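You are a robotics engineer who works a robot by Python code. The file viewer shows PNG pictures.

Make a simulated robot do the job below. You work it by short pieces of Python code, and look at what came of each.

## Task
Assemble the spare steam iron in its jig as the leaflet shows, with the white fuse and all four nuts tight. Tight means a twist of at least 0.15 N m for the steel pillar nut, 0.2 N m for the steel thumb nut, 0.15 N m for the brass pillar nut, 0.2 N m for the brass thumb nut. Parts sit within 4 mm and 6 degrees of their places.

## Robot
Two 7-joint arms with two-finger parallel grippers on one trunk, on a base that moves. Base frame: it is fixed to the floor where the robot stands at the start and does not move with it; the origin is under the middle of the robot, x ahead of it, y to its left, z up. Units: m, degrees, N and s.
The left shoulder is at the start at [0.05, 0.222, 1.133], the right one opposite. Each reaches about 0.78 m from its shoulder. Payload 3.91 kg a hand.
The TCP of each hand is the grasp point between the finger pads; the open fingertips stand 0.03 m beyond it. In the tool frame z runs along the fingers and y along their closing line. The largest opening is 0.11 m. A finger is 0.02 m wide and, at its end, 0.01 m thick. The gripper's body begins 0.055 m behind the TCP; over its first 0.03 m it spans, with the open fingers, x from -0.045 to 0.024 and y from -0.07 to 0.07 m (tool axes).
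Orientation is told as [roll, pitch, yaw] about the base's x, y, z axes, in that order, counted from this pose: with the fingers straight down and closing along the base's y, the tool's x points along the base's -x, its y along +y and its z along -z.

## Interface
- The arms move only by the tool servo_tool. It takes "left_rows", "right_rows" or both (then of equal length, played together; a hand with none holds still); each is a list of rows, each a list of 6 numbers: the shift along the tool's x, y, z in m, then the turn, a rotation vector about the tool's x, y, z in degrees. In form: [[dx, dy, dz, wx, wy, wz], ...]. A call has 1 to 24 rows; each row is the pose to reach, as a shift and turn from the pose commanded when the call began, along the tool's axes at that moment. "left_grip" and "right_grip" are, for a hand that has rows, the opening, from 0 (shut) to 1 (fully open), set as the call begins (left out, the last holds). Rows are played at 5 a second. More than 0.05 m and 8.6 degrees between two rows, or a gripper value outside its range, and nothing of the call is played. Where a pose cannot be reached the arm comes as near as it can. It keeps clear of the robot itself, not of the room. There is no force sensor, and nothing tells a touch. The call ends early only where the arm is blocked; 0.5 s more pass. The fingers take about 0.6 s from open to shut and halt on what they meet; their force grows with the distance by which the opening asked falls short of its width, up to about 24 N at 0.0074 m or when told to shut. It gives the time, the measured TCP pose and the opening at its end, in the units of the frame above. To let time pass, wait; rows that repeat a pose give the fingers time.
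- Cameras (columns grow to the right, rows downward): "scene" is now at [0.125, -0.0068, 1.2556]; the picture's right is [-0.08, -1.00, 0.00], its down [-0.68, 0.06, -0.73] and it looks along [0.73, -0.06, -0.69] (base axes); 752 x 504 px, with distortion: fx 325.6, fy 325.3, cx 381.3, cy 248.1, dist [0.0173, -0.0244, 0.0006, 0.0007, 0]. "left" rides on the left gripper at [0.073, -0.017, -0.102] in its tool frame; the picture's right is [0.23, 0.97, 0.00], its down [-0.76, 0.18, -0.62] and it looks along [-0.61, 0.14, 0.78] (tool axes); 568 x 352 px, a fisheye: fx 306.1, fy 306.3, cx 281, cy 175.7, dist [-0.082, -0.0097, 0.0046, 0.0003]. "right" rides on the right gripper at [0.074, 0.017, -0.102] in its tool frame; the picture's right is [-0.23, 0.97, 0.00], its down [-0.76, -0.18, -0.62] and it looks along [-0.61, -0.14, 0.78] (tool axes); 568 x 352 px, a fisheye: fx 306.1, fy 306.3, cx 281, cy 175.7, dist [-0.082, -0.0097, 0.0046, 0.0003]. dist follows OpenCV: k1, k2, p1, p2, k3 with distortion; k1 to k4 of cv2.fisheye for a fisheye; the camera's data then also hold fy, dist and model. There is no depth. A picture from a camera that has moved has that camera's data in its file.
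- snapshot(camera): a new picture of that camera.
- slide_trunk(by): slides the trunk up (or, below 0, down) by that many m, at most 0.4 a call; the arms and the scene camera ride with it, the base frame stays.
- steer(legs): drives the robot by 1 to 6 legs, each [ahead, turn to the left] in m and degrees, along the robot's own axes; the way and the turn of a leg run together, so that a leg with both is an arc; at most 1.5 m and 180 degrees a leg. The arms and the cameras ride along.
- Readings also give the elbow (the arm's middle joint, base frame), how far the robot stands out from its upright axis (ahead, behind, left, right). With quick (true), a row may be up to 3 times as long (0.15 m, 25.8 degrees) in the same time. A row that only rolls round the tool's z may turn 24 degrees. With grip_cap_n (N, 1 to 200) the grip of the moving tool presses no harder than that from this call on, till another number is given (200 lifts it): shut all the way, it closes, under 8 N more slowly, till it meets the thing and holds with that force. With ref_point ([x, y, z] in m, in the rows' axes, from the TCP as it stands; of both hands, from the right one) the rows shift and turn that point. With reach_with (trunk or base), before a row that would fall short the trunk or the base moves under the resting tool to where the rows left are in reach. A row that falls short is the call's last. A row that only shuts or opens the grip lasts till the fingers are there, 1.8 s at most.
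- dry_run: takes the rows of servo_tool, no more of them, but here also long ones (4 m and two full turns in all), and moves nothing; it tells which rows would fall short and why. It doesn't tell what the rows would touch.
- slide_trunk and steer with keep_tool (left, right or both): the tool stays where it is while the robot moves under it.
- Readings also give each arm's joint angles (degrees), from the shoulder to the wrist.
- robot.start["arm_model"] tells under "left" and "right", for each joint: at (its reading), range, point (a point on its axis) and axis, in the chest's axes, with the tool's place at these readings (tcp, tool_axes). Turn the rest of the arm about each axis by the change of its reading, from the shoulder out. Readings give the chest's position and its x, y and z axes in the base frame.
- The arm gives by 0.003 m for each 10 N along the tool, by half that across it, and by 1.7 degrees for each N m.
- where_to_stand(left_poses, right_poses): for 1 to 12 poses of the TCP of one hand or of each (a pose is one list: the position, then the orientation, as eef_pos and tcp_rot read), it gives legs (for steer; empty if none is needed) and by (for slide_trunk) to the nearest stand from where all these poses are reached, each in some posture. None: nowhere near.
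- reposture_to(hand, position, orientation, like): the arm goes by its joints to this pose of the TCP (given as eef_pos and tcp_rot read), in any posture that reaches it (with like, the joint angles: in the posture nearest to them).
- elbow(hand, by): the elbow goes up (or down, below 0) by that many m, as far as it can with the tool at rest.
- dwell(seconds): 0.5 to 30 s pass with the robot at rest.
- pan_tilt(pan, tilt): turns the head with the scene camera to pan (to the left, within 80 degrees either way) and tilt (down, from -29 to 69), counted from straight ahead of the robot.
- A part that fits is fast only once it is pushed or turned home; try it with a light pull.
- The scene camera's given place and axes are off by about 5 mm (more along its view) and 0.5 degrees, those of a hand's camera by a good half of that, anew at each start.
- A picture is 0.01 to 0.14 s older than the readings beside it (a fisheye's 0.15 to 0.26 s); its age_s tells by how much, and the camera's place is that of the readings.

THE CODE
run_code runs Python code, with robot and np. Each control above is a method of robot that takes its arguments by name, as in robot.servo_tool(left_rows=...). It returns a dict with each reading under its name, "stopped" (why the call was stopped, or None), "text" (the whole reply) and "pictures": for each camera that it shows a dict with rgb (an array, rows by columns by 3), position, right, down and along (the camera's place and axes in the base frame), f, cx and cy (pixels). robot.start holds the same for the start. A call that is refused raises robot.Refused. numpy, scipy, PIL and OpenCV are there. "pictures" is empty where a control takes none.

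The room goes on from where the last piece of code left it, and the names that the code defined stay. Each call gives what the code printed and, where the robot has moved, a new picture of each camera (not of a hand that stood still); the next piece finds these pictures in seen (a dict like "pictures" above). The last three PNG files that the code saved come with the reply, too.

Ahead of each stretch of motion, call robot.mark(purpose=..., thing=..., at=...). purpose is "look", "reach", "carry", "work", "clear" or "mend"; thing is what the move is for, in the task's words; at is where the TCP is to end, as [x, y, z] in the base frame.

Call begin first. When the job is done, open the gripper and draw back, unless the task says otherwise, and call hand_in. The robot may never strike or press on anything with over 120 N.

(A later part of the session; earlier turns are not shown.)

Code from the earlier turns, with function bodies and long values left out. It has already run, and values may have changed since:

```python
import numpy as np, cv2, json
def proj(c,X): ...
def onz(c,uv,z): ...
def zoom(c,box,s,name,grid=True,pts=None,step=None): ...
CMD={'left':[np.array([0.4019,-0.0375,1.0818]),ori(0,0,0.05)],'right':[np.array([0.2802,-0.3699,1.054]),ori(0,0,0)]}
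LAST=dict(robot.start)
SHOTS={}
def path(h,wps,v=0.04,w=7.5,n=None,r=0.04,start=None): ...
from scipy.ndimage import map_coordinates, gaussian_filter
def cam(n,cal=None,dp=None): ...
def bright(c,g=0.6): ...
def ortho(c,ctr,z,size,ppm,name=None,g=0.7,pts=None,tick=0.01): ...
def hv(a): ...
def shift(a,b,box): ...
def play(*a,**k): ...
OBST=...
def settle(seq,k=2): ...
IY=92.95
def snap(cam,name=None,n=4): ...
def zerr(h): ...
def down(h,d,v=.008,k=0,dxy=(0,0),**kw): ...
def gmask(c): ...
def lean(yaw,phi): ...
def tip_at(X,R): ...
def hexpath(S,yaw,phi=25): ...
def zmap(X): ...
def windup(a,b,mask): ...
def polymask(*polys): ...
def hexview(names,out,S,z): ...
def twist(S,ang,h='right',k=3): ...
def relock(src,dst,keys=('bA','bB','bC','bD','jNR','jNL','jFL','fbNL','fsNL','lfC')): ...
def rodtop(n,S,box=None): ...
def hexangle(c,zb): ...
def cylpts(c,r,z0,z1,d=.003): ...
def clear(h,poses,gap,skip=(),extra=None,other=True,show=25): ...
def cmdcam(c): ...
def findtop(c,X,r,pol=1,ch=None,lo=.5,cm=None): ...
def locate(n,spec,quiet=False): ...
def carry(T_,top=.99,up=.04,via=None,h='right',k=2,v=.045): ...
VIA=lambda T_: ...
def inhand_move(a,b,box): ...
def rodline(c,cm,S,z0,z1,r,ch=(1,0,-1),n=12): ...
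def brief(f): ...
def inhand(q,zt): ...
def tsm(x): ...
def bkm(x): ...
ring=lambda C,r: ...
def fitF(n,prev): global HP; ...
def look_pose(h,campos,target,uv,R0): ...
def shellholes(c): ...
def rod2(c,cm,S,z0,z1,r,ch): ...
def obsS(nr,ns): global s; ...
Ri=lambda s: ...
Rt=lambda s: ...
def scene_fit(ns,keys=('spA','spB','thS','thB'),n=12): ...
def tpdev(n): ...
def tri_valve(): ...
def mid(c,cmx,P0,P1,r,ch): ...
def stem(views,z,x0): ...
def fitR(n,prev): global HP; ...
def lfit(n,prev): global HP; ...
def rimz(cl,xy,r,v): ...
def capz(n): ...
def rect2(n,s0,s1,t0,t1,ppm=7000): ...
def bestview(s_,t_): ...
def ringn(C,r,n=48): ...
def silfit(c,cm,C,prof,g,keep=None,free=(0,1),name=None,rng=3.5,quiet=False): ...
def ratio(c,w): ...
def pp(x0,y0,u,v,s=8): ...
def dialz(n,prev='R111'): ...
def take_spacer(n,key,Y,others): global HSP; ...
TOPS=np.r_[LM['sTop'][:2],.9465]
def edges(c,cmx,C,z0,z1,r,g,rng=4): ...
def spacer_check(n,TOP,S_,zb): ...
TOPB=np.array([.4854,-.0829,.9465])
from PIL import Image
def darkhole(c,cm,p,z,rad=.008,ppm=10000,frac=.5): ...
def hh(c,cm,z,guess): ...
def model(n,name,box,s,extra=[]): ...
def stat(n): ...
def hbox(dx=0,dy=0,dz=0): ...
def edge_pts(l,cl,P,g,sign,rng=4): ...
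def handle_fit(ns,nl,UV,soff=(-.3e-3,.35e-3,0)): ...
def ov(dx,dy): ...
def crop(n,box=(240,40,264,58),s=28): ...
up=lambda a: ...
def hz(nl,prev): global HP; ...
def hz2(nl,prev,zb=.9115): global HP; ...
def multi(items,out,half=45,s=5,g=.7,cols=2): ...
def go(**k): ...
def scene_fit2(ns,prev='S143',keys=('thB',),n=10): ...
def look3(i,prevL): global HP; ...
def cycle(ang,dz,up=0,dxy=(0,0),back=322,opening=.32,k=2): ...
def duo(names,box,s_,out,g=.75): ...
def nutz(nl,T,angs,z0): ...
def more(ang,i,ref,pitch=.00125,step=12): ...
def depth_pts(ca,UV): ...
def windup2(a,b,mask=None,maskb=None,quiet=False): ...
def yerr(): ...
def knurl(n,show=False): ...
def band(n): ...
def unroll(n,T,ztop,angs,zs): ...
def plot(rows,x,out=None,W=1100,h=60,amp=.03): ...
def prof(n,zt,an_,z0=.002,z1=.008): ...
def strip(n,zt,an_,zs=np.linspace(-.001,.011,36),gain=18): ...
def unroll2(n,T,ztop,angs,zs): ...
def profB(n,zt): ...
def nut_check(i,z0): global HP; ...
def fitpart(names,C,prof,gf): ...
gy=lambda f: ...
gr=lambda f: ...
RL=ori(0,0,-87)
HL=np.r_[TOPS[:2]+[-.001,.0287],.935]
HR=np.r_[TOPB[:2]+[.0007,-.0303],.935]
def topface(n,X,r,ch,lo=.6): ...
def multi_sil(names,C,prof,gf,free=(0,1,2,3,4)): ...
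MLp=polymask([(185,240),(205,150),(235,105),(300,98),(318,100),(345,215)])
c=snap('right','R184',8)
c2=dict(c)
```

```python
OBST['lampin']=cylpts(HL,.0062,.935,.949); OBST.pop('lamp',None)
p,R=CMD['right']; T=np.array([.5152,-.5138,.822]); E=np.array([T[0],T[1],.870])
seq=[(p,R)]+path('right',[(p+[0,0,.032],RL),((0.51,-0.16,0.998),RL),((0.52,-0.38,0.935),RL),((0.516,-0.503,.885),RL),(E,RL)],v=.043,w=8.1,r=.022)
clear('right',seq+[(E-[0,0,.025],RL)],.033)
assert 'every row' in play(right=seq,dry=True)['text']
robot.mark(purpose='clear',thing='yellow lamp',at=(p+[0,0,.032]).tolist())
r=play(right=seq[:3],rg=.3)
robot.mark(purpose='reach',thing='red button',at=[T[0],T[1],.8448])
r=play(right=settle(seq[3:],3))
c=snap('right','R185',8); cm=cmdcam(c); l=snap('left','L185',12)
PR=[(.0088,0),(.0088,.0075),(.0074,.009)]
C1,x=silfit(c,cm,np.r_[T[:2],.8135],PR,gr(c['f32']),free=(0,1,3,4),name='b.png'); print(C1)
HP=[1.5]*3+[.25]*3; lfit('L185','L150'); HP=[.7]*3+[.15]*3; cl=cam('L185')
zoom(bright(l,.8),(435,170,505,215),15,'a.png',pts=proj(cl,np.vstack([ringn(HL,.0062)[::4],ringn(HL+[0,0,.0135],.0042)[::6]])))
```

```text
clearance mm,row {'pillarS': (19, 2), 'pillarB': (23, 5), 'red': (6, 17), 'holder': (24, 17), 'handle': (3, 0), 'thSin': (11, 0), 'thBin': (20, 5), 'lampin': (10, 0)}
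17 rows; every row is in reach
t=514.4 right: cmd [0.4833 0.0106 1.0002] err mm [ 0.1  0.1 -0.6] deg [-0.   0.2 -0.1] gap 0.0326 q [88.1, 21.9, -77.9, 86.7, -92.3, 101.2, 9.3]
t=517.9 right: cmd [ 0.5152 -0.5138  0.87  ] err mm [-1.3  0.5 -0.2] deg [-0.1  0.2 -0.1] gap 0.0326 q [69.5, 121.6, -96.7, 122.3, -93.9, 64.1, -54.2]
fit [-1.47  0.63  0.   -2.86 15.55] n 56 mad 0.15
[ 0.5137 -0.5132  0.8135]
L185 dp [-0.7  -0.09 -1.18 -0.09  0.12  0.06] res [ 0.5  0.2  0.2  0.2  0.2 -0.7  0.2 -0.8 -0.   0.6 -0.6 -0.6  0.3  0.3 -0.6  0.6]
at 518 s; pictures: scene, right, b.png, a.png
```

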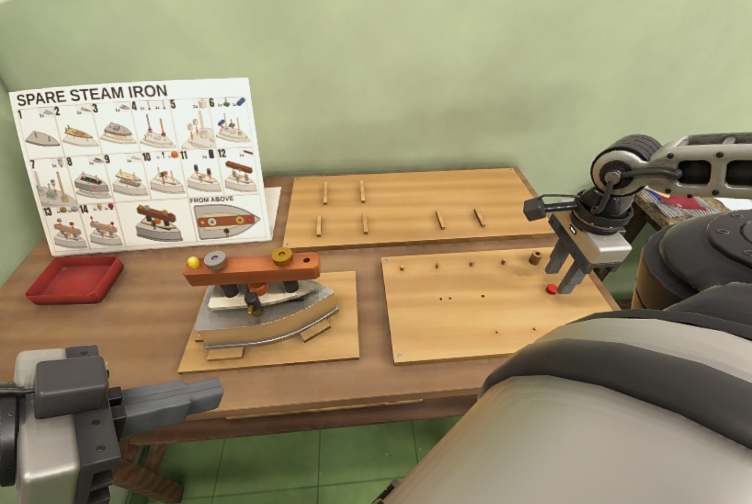

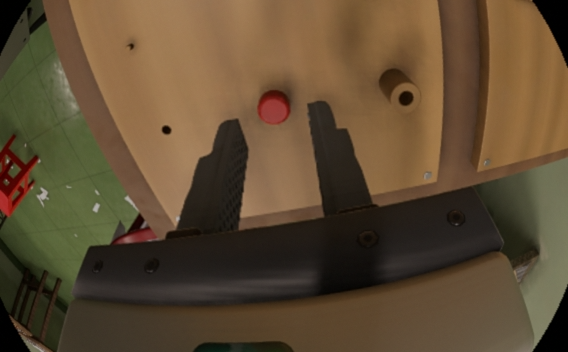

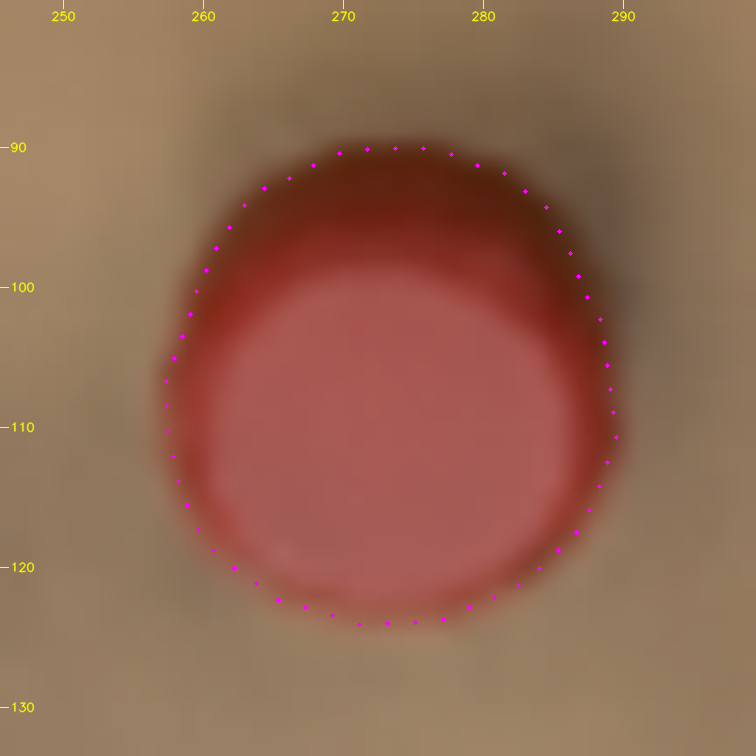

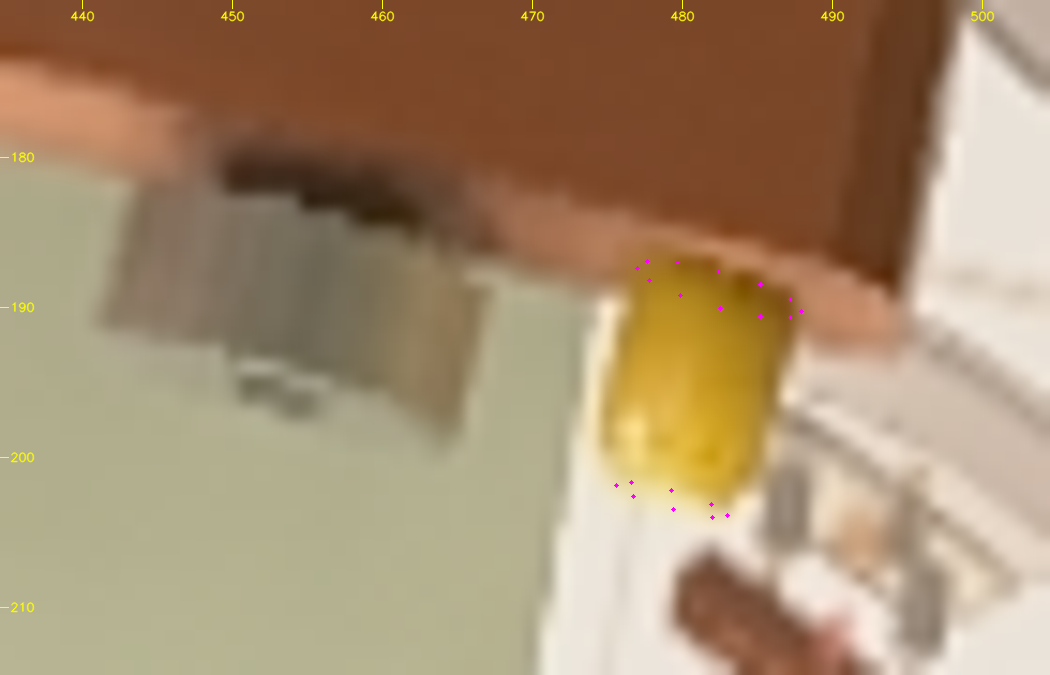

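```python
G=np.array([C1[0]-.0003,C1[1]+.0002,.8455])
r=go(right=settle(path('right',[(G,RL)],v=.015),1))
r=play(right=[CMD['right']]*2,rg=0)
c=snap('right','R186',8); cm=cmdcam(c)
C3,x=silfit(c,cm,np.r_[G[:2],.8137],[(.0087,0),(.0087,.008),(.0073,.0095)],gr(c['f32']),keep=lambda u,nn:abs(nn[1])>.4,free=(0,1),name='a.png')
p,R=CMD['right']; BT=R.T@(C3-p); print(BT)
E=np.r_[HR[:2],.9825]-RL@np.array([BT[0],BT[1],0])
seq=[(p+[0,0,.005],RL),(p+[0,0,.018],RL)]+path('right',[(p+[0,0,.04],RL),((0.515,-0.35,0.945),RL),((0.492,-0.15,1.002),RL),(E+[0,0,.014],RL),(E,RL)],v=.042,w=8.1,r=.022,start=(p+[0,0,.018],RL))
clear('right',seq,.017,extra=np.vstack([cylpts((0,0),.009,.022,.033),cylpts((0,0),.004,.033,.043)]),skip=('red',)); play(right=seq,dry=True);
```

```text
4 rows; every row is in reach
t=518.9 right: cmd [ 0.5134 -0.513   0.8455] err mm [0.3 1.5 0.8] deg [-0.1  0.2 -0.1] gap 0.0326 q [68.4, 119.2, -100.7, 121.0, -96.4, 59.5, -52.6]
t=519.7 right: cmd [ 0.5134 -0.513   0.8455] err mm [0.4 1.5 0.8] deg [-0.1  0.2 -0.1] gap 0.0165 q [68.4, 119.2, -100.7, 121.0, -96.4, 59.5, -52.6]
fit [-0.27  0.11  0.    0.    0.  ] n 37 mad 0.23
[ 0.0001 -0.0003  0.0318]
clearance mm,row {'pillarB': (19, 14), 'handle': (4, 14), 'thBin': (8, 14)}
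15 rows; every row is in reach
at 520 s; pictures: scene, right, a.png
```

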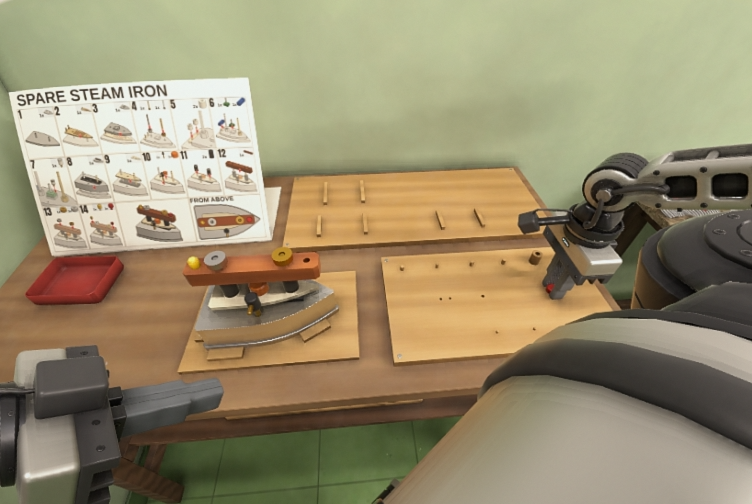

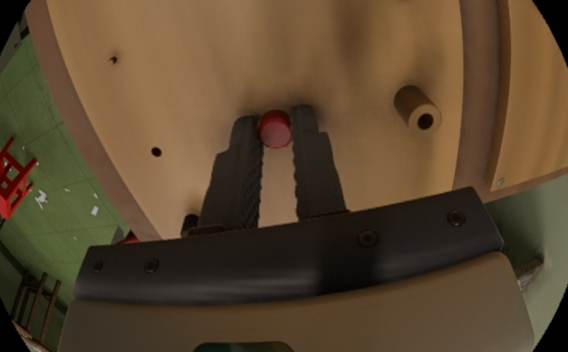

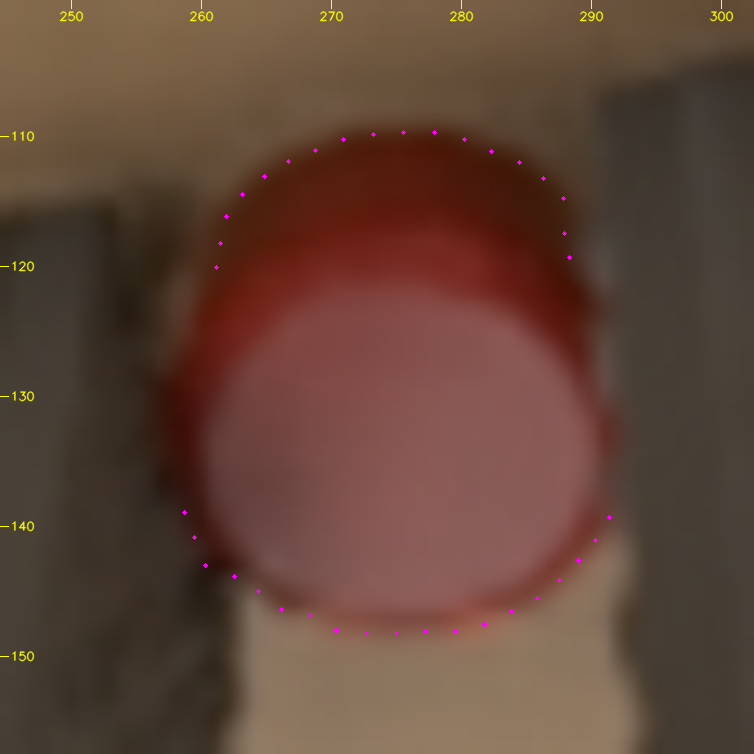

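```python
robot.mark(purpose='carry',thing='red button',at=E.tolist())
r=go(right=settle(seq,3))
c=snap('right','R187',8); l=snap('left','L187',12); s,cs=scene_fit2('S187',keys=()); cm=cmdcam(c)
HP=[1.5]*3+[.25]*3; lfit('L187','L150'); HP=[.7]*3+[.15]*3; cl=cam('L187')
p,R=CMD['right']; B0=p+R@BT; print(shift(SHOTS['R186'],c,(263,114,287,146)))
mod=np.vstack([ringn(B0,.0087)[::4],ringn(B0+[0,0,.008],.0087)[::4],ringn(HR,.0042)[::4],ringn(B0-[0,0,.01],.0036)[::4]])
zoom(l,(335,148,390,203),16,'a.png',pts=proj(cl,mod)); zoom(s,(275,220,335,275),15,'b.png',pts=proj(cs,mod))
zoom(bright(c,.6),(245,85,305,155),13,'c.png',pts=proj(cm,mod))
```

```text
18 rows; every row is in reach
t=523.4 right: cmd [ 0.4864 -0.1133  0.9825] err mm [-0.1 -0.8 -0.1] deg [-0.   0.2 -0.1] gap 0.0165 q [81.2, 45.4, -74.2, 113.5, -91.7, 101.2, 12.0]
lost bC 0.94
S187 dp [ 0.05  0.07 -0.12 -0.    0.    0.01] res [-0.1 -0.1  0.3  0.1 -0.3  0.1]
lost jFL 0.92
L187 dp [-1.29 -0.52 -1.27 -0.   -0.01  0.17] res [ 0.5  0.   0.1  0.1 -0.1 -0.9  0.8  0.8 -0.5 -0.8  0.2  0.1 -0.8  0.6]
[0.2521 0.2636]
at 523 s; pictures: scene, right, a.png, b.png, c.png
```

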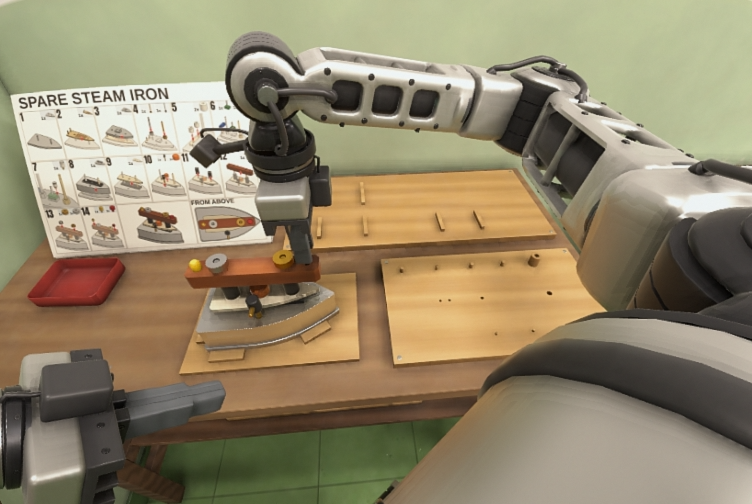

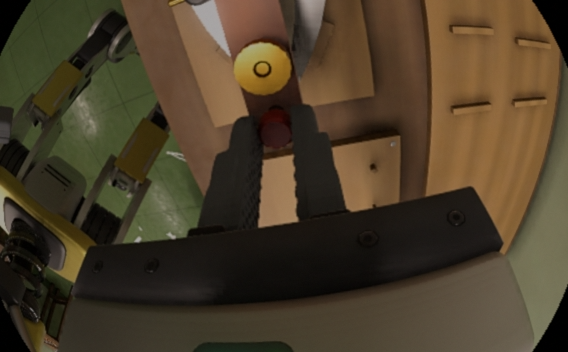

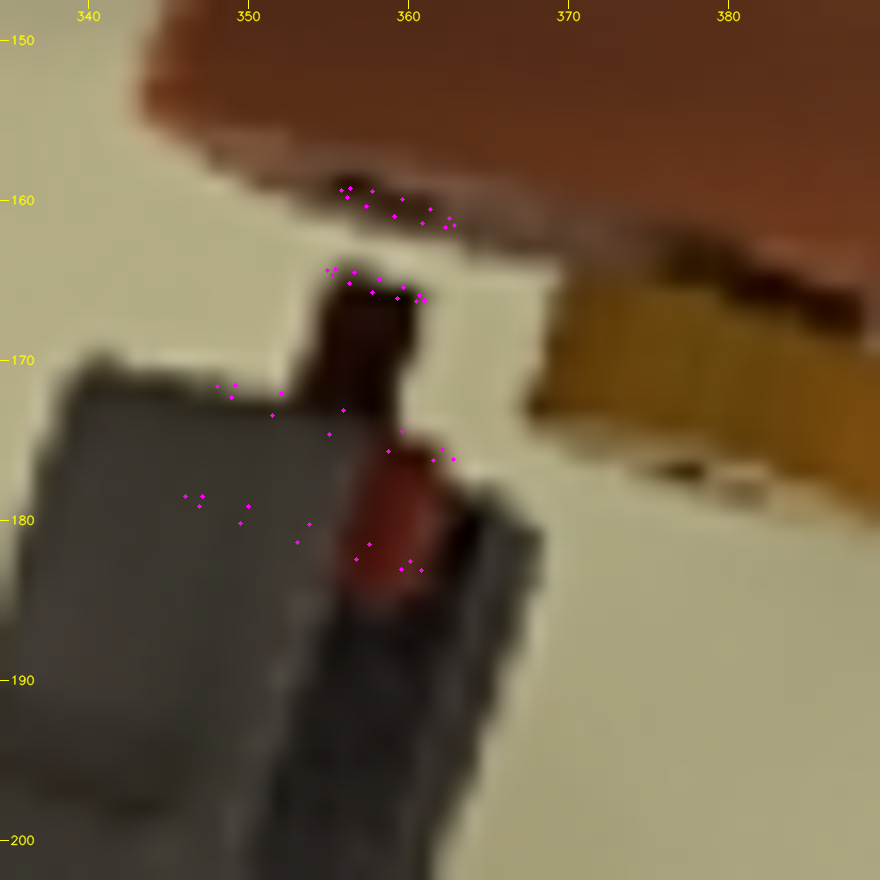

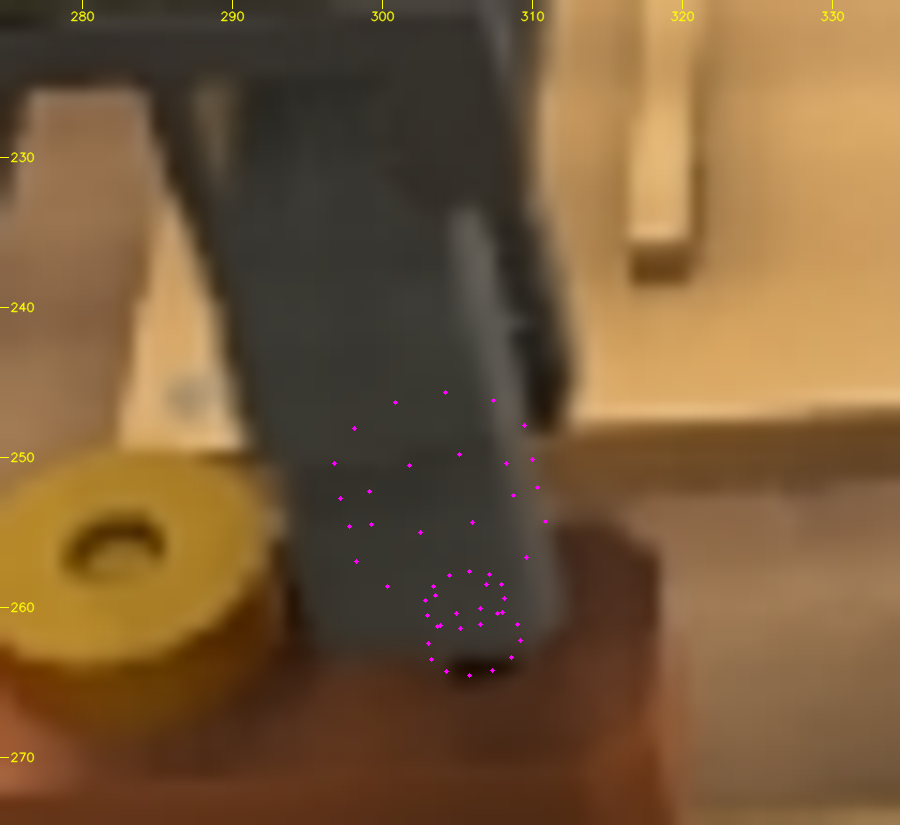

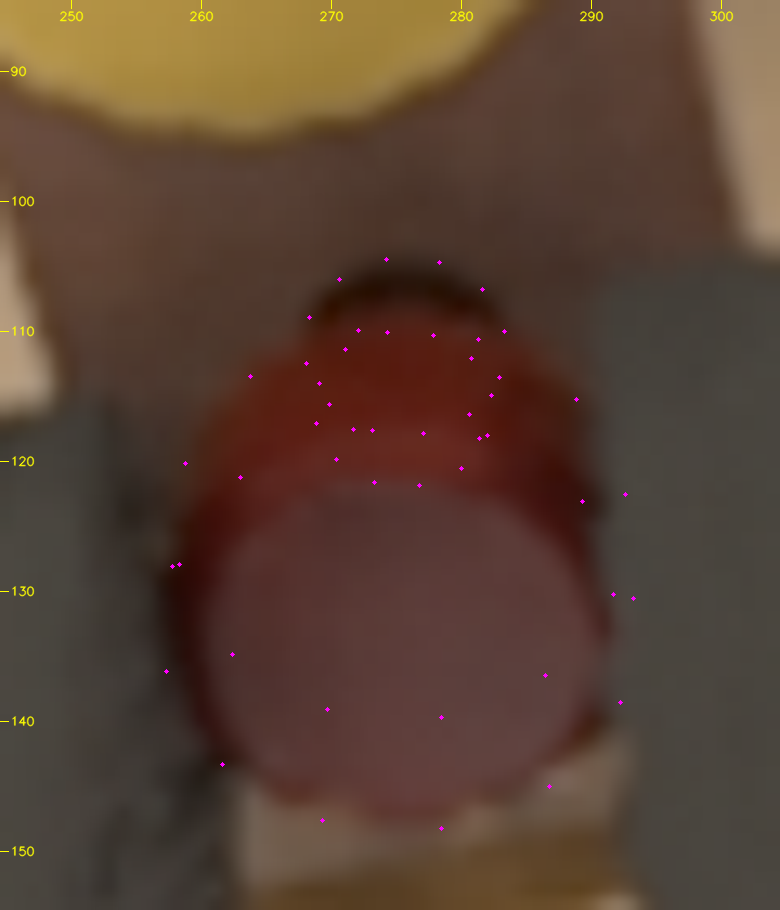

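```python
zb=zerr('right')
r=down('right',.0105,v=.004,k=2,dxy=(0,-.0004))
print('zerr',zerr('right'),zb)
c=snap('right','R188',8); l=snap('left','L188',12); print('in-hand shift px',shift(SHOTS['R187'],c,(263,118,287,146)))
MRd=polymask([(185,240),(205,150),(232,105),(300,98),(322,100),(350,215)],[(228,30),(298,30),(298,100),(228,100)])
x=windup2(SHOTS['R187'],c,MRd)
if zerr('right')<1.8:
    robot.mark(purpose='work',thing='red button',at=[HR[0],HR[1],.9668])
    r=down('right',.0095,v=.003,k=3)
    print('zerr',zerr('right'),'z',LAST['right_eef_pos'][2])
    c=snap('right','R189',8); l=snap('left','L189',12); print('in-hand shift px',shift(SHOTS['R188'],c,(263,118,287,146)))
    x=windup2(SHOTS['R188'],c,MRd)
    duo(['L187','L188','L189'],(338,150,374,190),12,'a.png',g=.6)
else: duo(['L187','L188'],(338,150,374,190),12,'a.png',g=.6)
```

```text
t=524.7 right: cmd [ 0.4864 -0.1137  0.972 ] err mm [-0.3  0.6  0.3] deg [-0.1  0.2 -0.1] gap 0.0165 q [80.1, 45.6, -74.9, 113.7, -92.9, 100.2, 11.8]
zerr 0.29999999999996696 -0.09999999999998899
in-hand shift px [-0.384  -0.4922]
shift mm [0.12 0.22 0.54] turn deg [-0.116  0.172 -0.029] | -0.02 N m 8056 rel rms 0.25
t=526.4 right: cmd [ 0.4864 -0.1137  0.9625] err mm [ 0.3 -1.5  5.7] deg [-0.1  0.1 -0.1] gap 0.0165 q [79.4, 45.6, -75.2, 113.7, -93.8, 99.6, 11.6]
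zerr 5.699999999999816 z 0.9682
in-hand shift px [ 0.1738 -0.1323]
shift mm [ 0.42 -0.1   4.2 ] turn deg [-0.053 -0.057 -0.059] | -0.03 N m 8244 rel rms 0.20
at 526 s; pictures: scene, right, t.png, a.png
```

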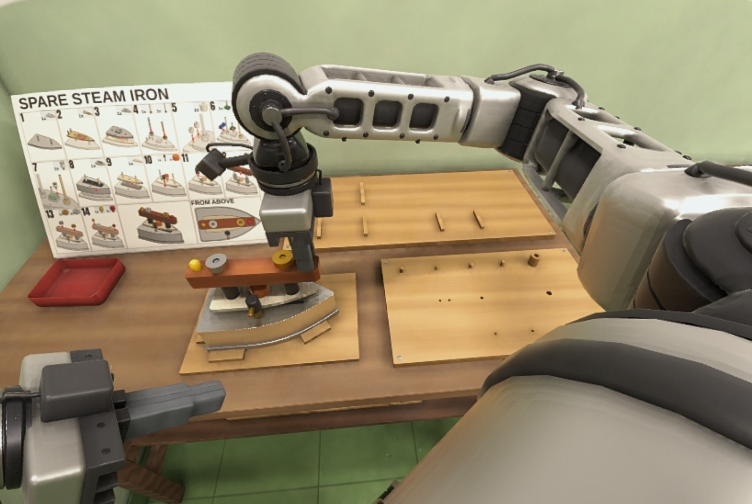

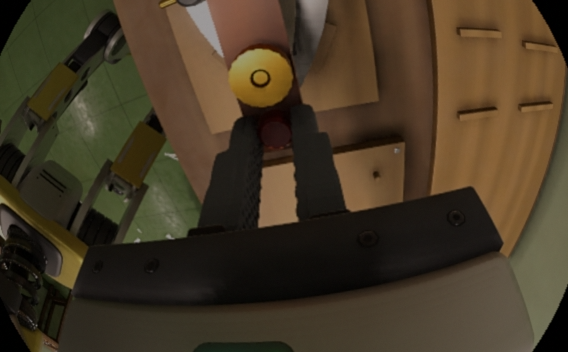

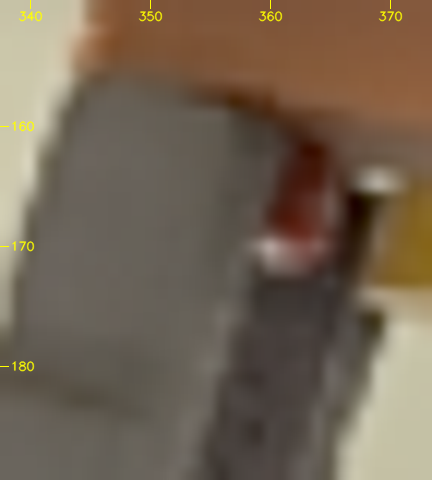

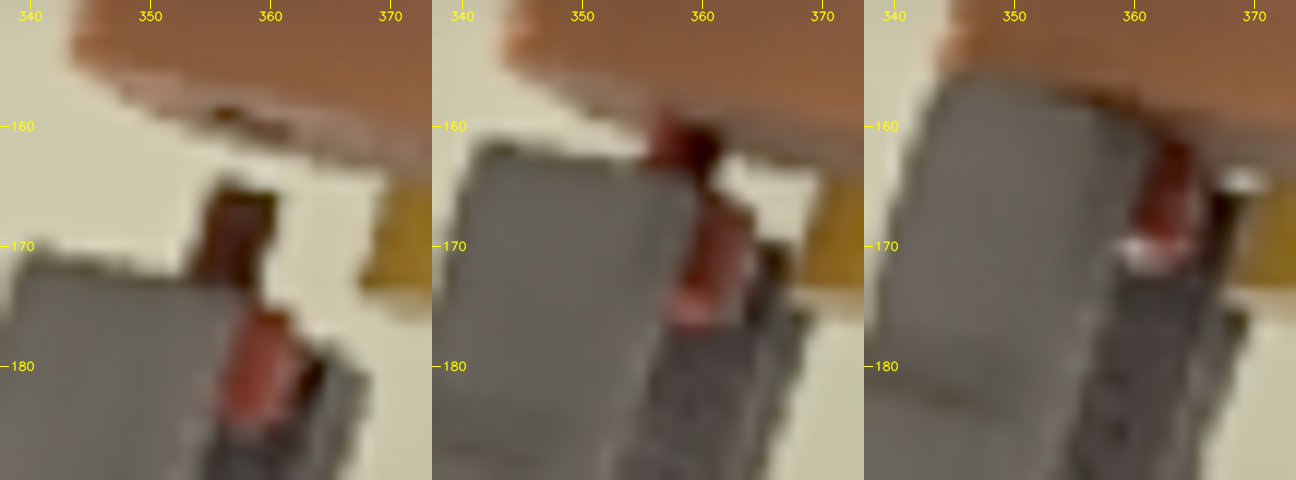

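```python
r=down('right',.0042,v=.0025,k=3)
c=snap('right','R190',8); print('in-hand shift px',shift(SHOTS['R189'],c,(263,118,287,146)))
c2=dict(c); c2['tcp']=SHOTS['R189']['tcp']; x1=windup2(SHOTS['R189'],c2,MRd)
lag=.0042+.0047+x1[2]*1e-3
r=down('right',-(lag+.0016),v=.005,k=3)
c=snap('right','R191',8); print('in-hand shift px',shift(SHOTS['R189'],c,(263,118,287,146)))
c2=dict(c); c2['tcp']=SHOTS['R189']['tcp']; x2=windup2(SHOTS['R189'],c2,MRd)
```

```text
t=527.7 right: cmd [ 0.4864 -0.1137  0.9583] err mm [ 0.3 -1.5  9.8] deg [ 0.   0.  -0.2] gap 0.0165 q [79.3, 45.7, -75.2, 113.7, -93.9, 99.6, 11.6]
in-hand shift px [-0.1192 -0.359 ]
shift mm [-0.07  0.05 -0.09] turn deg [ 0.102 -0.11  -0.016] | -0.01 N m 8795 rel rms 0.08
t=529.2 right: cmd [ 0.4864 -0.1137  0.9687] err mm [ 0.3 -1.7 -0.5] deg [-0.1  0.2 -0.1] gap 0.0165 q [79.4, 45.7, -75.1, 113.8, -93.6, 99.8, 11.8]
in-hand shift px [ 0.024  -0.0296]
shift mm [-0.04 -0.27  0.08] turn deg [-0.091  0.168  0.   ] | 0.00 N m 8795 rel rms 0.10
at 529 s; pictures: scene
```

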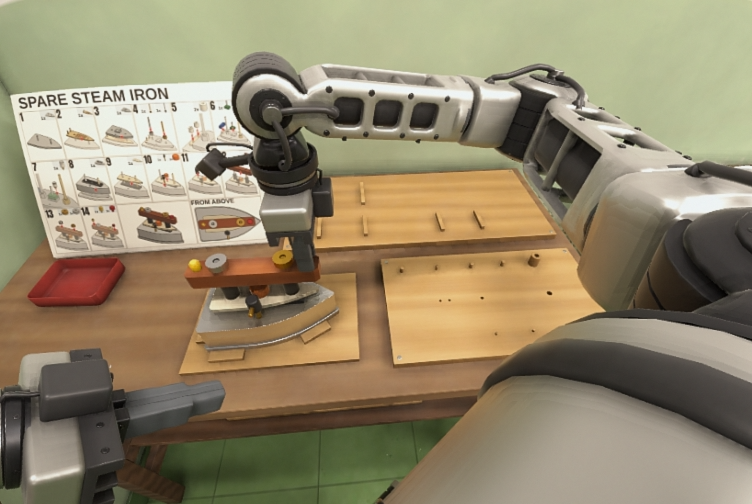

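```python
p,R=CMD['right']; F=np.array([0.50,-0.30,1.03])
seq=[(p,R)]+path('right',[(p+[0,0,.04],RL),(F,RL)],v=.04,r=.022)
clear('right',seq,.04,skip=('red',)); assert 'every row' in play(right=seq,dry=True)['text']
robot.mark(purpose='clear',thing='red button',at=F.tolist())
r=play(right=seq[:3],rg=.36)
r=play(right=settle(seq[3:],2),rg=1.0)
l=snap('left','L192',16); s,cs=scene_fit2('S192',keys=(),n=16)
HP=[1.5]*3+[.25]*3; lfit('L192','L150'); HP=[.7]*3+[.15]*3; cl=cam('L192')
a=bright(l,.8); zoom(a,(325,60,525,220),5.5,'t.png',grid=False); Image.open('t.png').rotate(180).save('a.png')
zoom(s,(160,195,370,385),5.5,'b.png',grid=False)
zoom(a,(338,148,398,188),17,'c.png',pts=proj(cl,ringn(HR,.0087)[::4]))
```

```text
clearance mm,row {'handle': (5, 0), 'thBin': (15, 0)}
9 rows; every row is in reach
t=530.5 right: cmd [ 0.4867 -0.1182  1.0078] err mm [-0.7  0.3 -0.3] deg [ 0.4  0.3 -0.3] gap 0.0398 q [84.8, 46.3, -73.8, 113.9, -88.2, 102.5, 12.2]
t=532.3 right: cmd [ 0.5  -0.3   1.03] err mm [-0.5  0.8  0.4] deg [-0.   0.2 -0.2] gap 0.1098 q [82.5, 85.3, -65.3, 131.9, -78.6, 103.1, -7.4]
S192 dp [ 0.08  0.06 -0.08  0.01 -0.02 -0.01] res [-0.2  0.1  0.3 -0.   0.1 -0.  -0.2  0. ]
lost jFL 0.95
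L192 dp [-1.19 -0.4  -1.27 -0.02  0.01  0.12] res [ 0.5  0.2  0.1  0.  -0.  -0.8  0.4  0.6 -0.6 -0.8  0.2  0.1 -0.5  0.4]
at 532 s; pictures: scene, right, a.png, b.png, c.png
```

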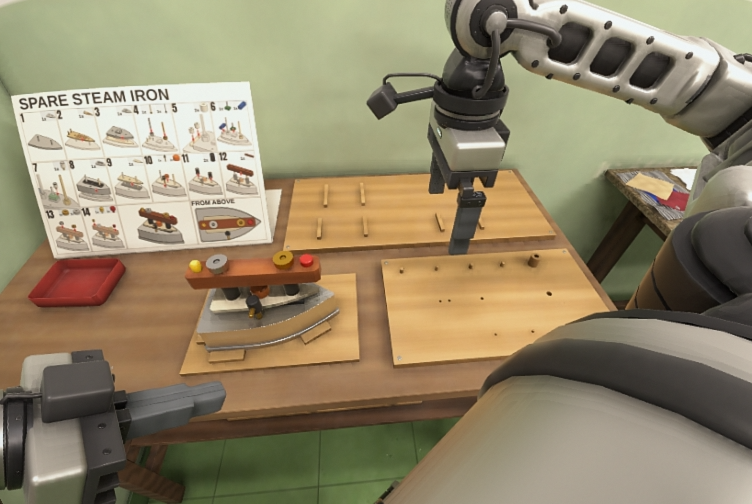

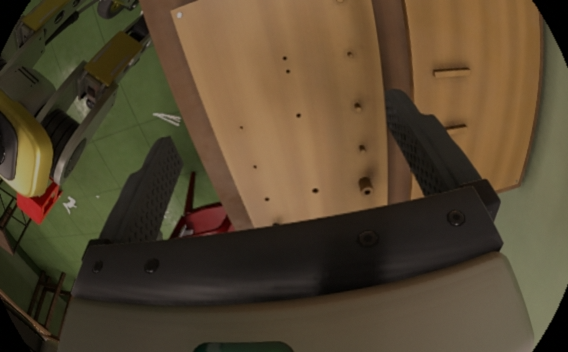

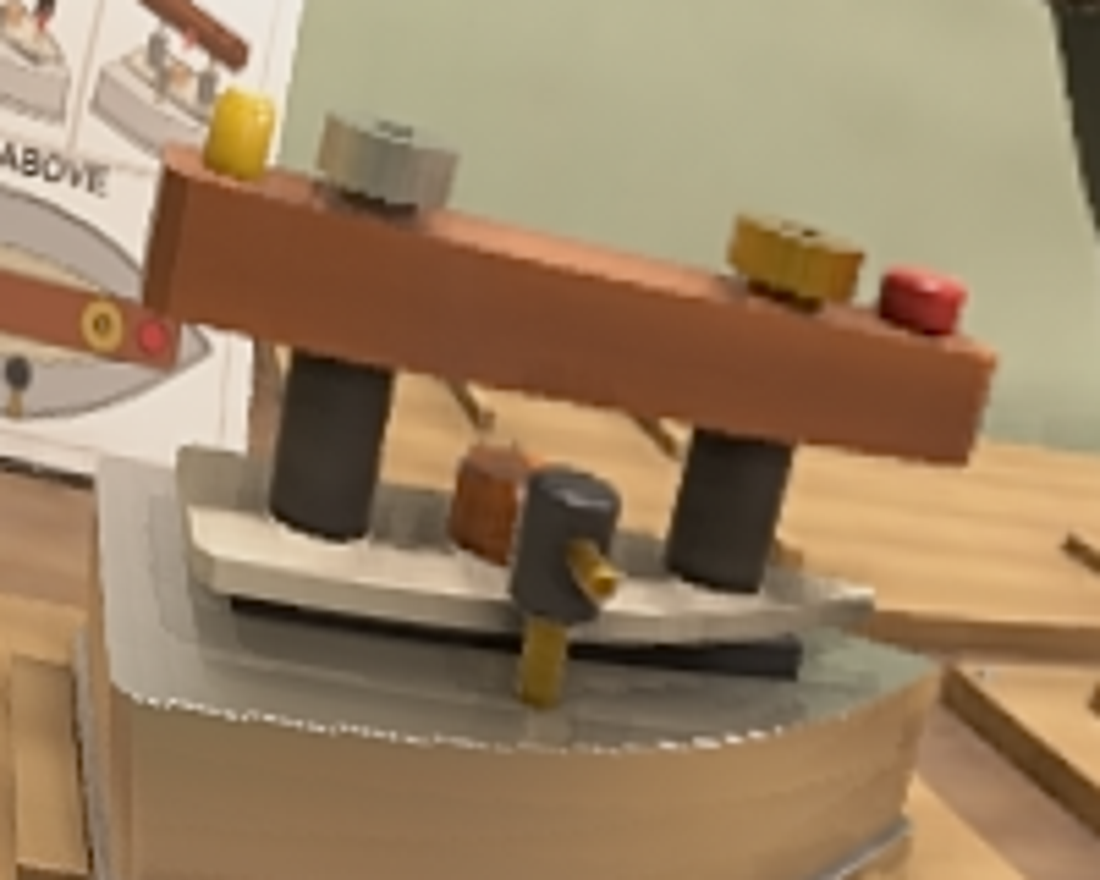

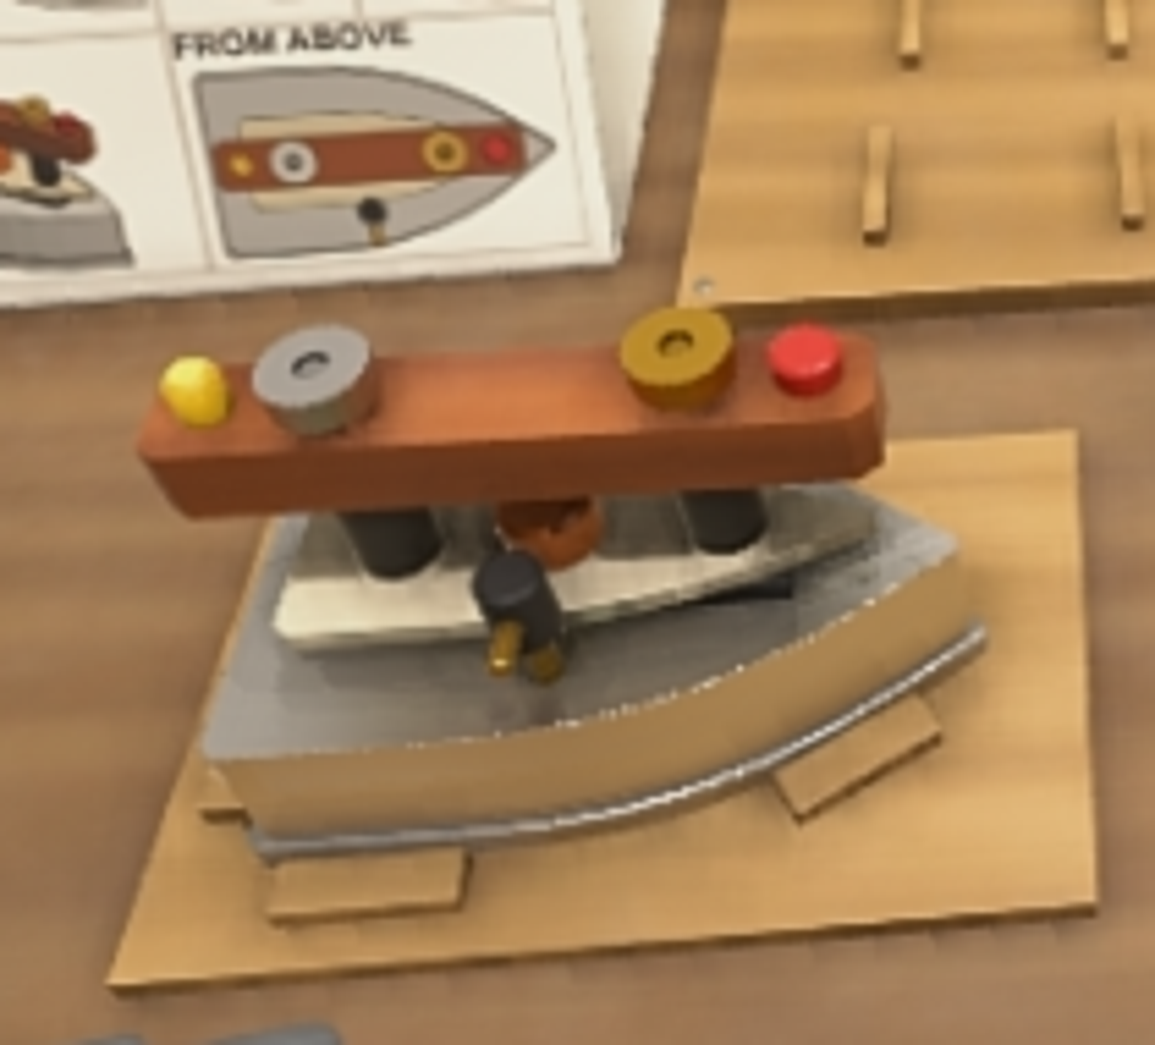

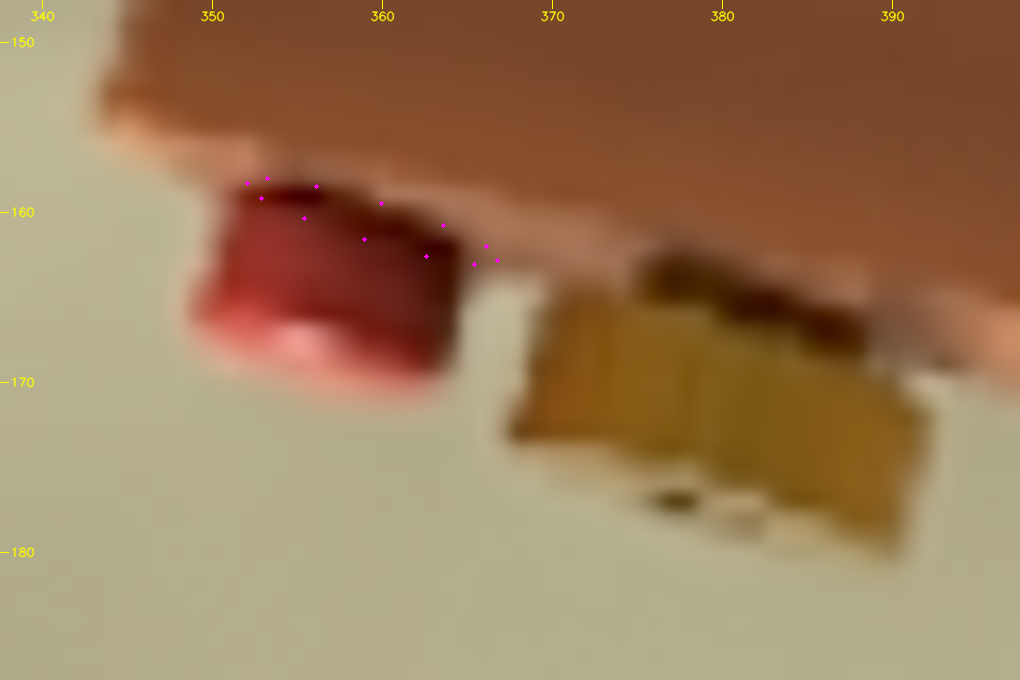

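```python
nutz('L192',TOPB,[10,0,-10,-20],.949); nutz('L192',TOPS,[-20,-30,-40,-50],.949); hz2('L192','L187')
c=SHOTS['R136']; cm=cmdcam(c); g=gy(c['f32']); pts=[]
for u in np.arange(340,352.):
    o=np.arange(66,82,.1); v=map_coordinates(g,[o,np.full_like(o,u)],order=1); w=np.clip(v-(v.max()+np.median(v[:20]))/2,0,None); pts.append(onz(cm,np.array([u,(o*w).sum()/w.sum()]),.895))
pts=np.array(pts); d=pts[-1]-pts[0]; V=onz(cm,np.array([324.7,80.5]),.9035); d2=pts[-3:].mean(0)-V
print('spout dir',np.degrees(np.arctan2(d[1],d[0]))%360,np.degrees(np.arctan2(d2[1],d2[0]))%360,'wanted',IY+90)
p,R=CMD['left']; F=p-R[:,2]*.06
robot.mark(purpose='clear',thing='steam iron',at=F.tolist())
r=go(left=settle(path('left',[(F,R)],v=.025),2),lg=1.0)
s=snap('scene','S193',8); zoom(s,(0,60,752,440),1.8,'a.png',grid=False)
```

```text
L192 top [0.9502 0.9486 0.9493 0.9485] disc bottom [0.9386 0.9372 0.9372 0.9375]
L192 top [0.9487 0.949  0.9491 0.9491] disc bottom [0.9385 0.9388 0.9385 0.9389]
L192 dp [-1.22 -0.41 -1.24 -0.02  0.01  0.12] res [ 0.5  0.2  0.1  0.  -0.1 -0.8  0.5  0.6 -0.6 -0.8  0.2  0.1 -0.6  0.5]
bottom/top z front,mid,rear [0.9104, 0.9362, 0.9102, 0.9348, 0.9113, 0.9352]
spout dir 194.53200203011033 187.94056634959128 wanted 182.95
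6 rows; every row is in reach
t=533.7 left: cmd [ 0.2624 -0.001   1.015 ] err mm [ 0.5  0.8 -1.1] deg [-0.2  0.3 -0. ] gap 0.1099 q [101.6, 62.1, -106.8, 136.9, 117.1, -34.7, -26.8]
at 534 s; pictures: scene, left, a.png
```

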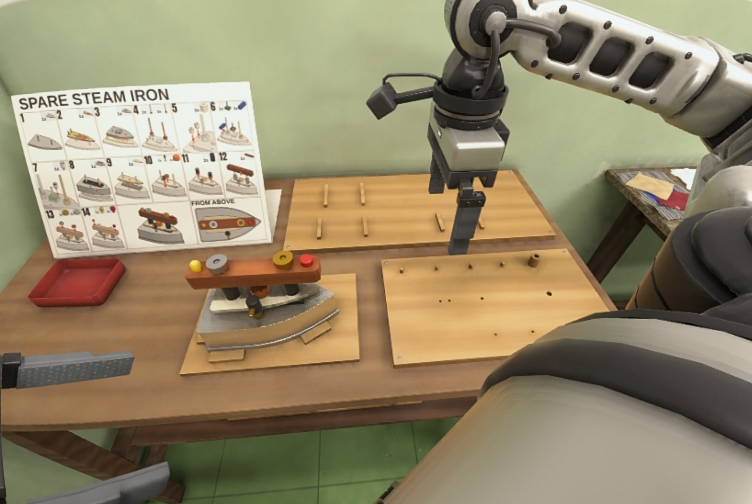

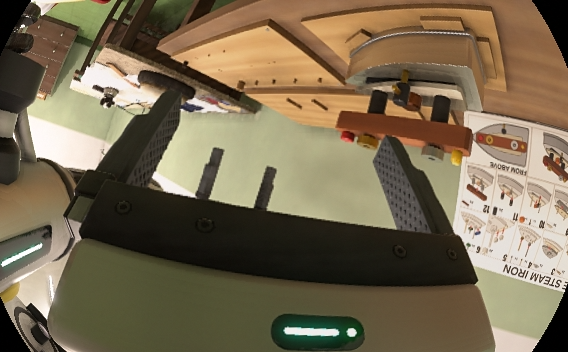

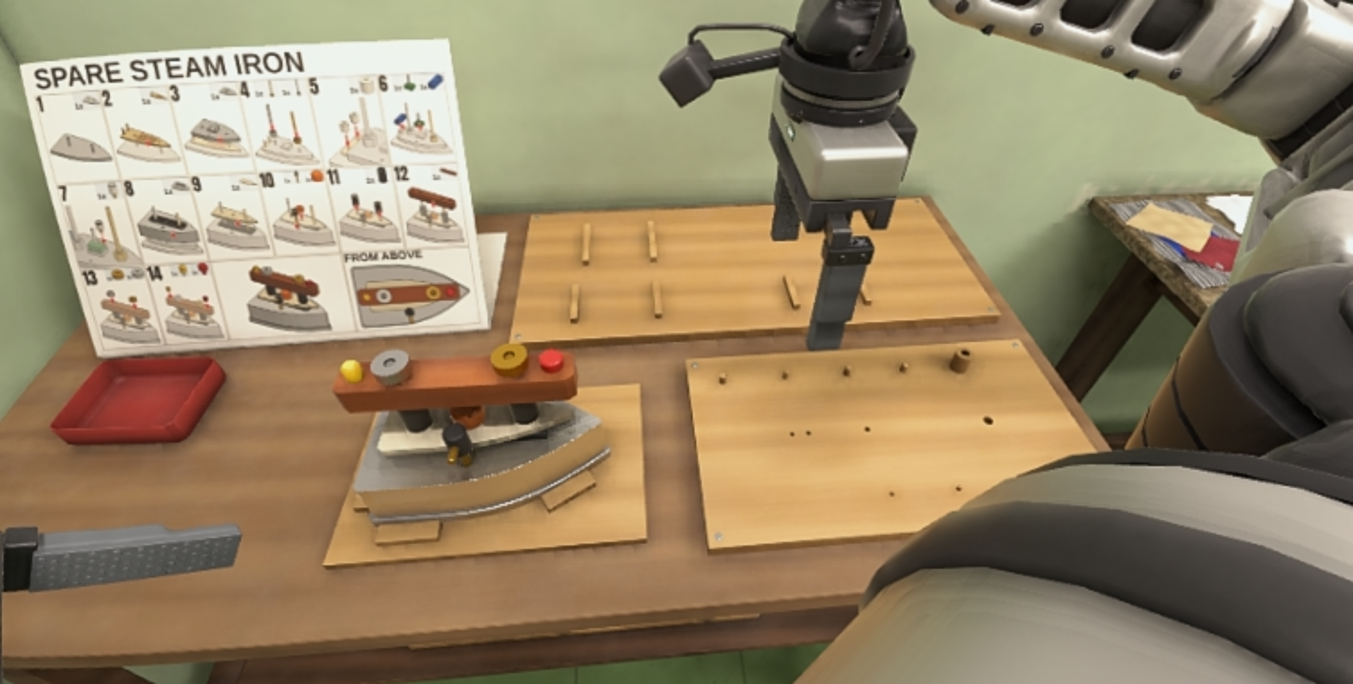

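```python
ims=[]
for n in ('R136','R138','R147','R148','R153','R156','R157','R169'):
    c=SHOTS[n]; cm=cmdcam(c)
    a=ortho(cm|{'rgb':c['rgb']},(0.444,-0.0378),.890,(.05,.034),8000,None,g=.6)
    ims.append(cv2.putText(a.copy(),n,(200,390),0,.6,(255,255,0),1))
Image.fromarray(np.vstack([np.hstack(ims[:4]),np.hstack(ims[4:])])).save('a.png')
zoom(bright(SHOTS['L185'],.8),(400,92,445,140),18,'b.png')
```

```text
at 534 s; pictures: a.png, b.png
```

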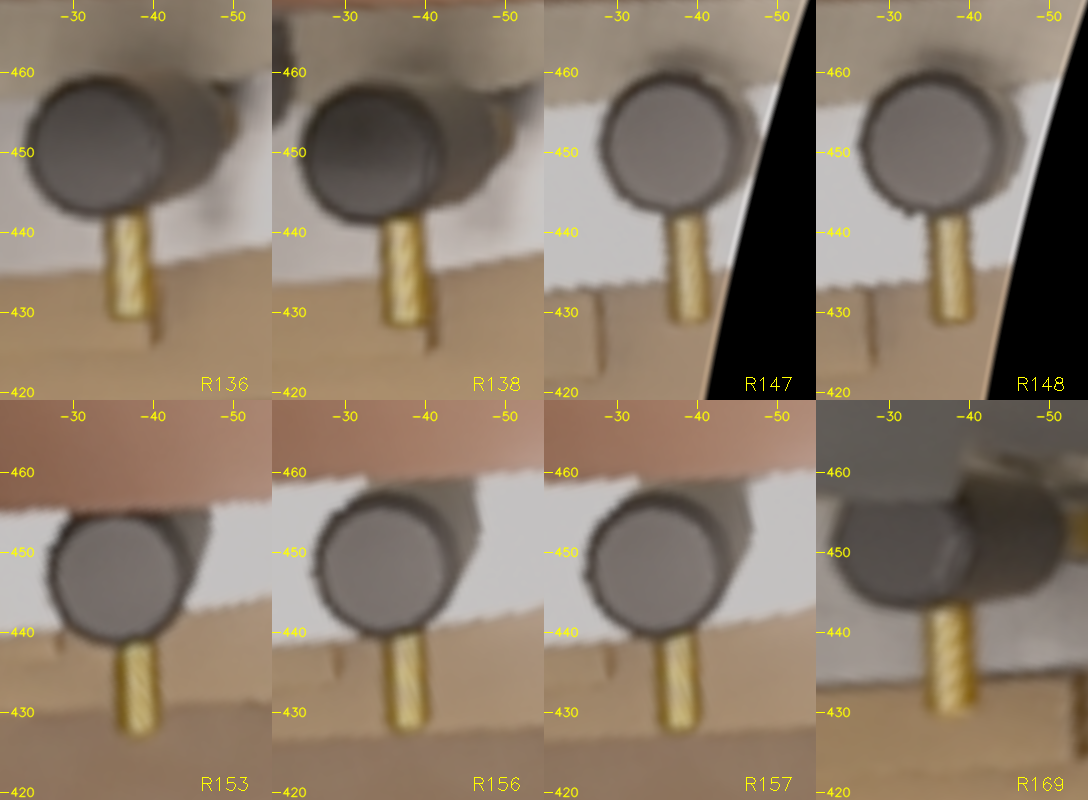

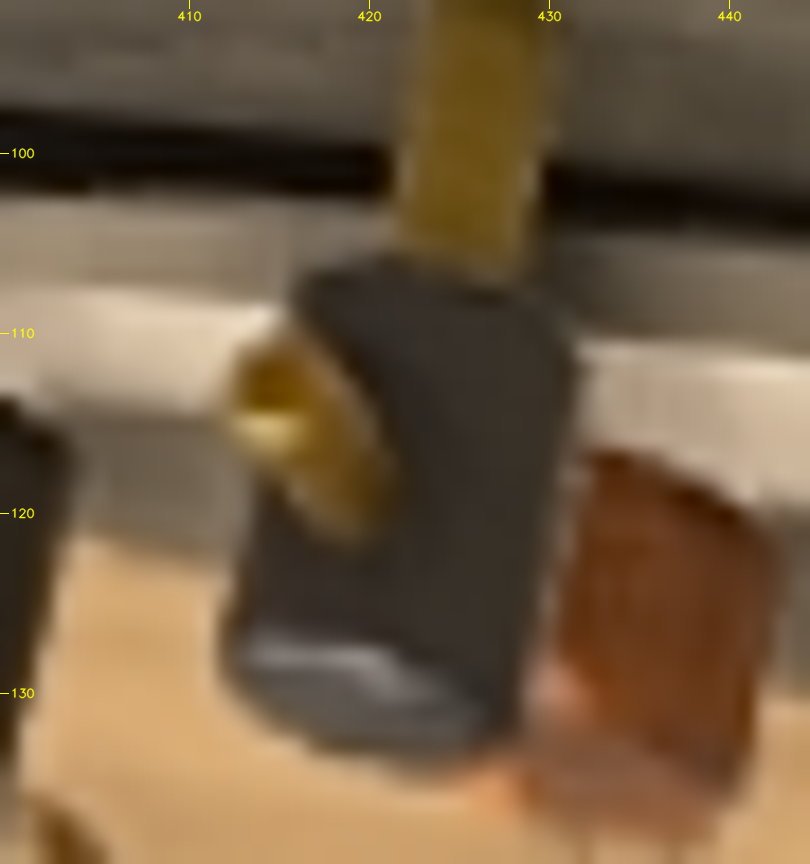

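Request:
hand_in()

```text
Handed in.
```

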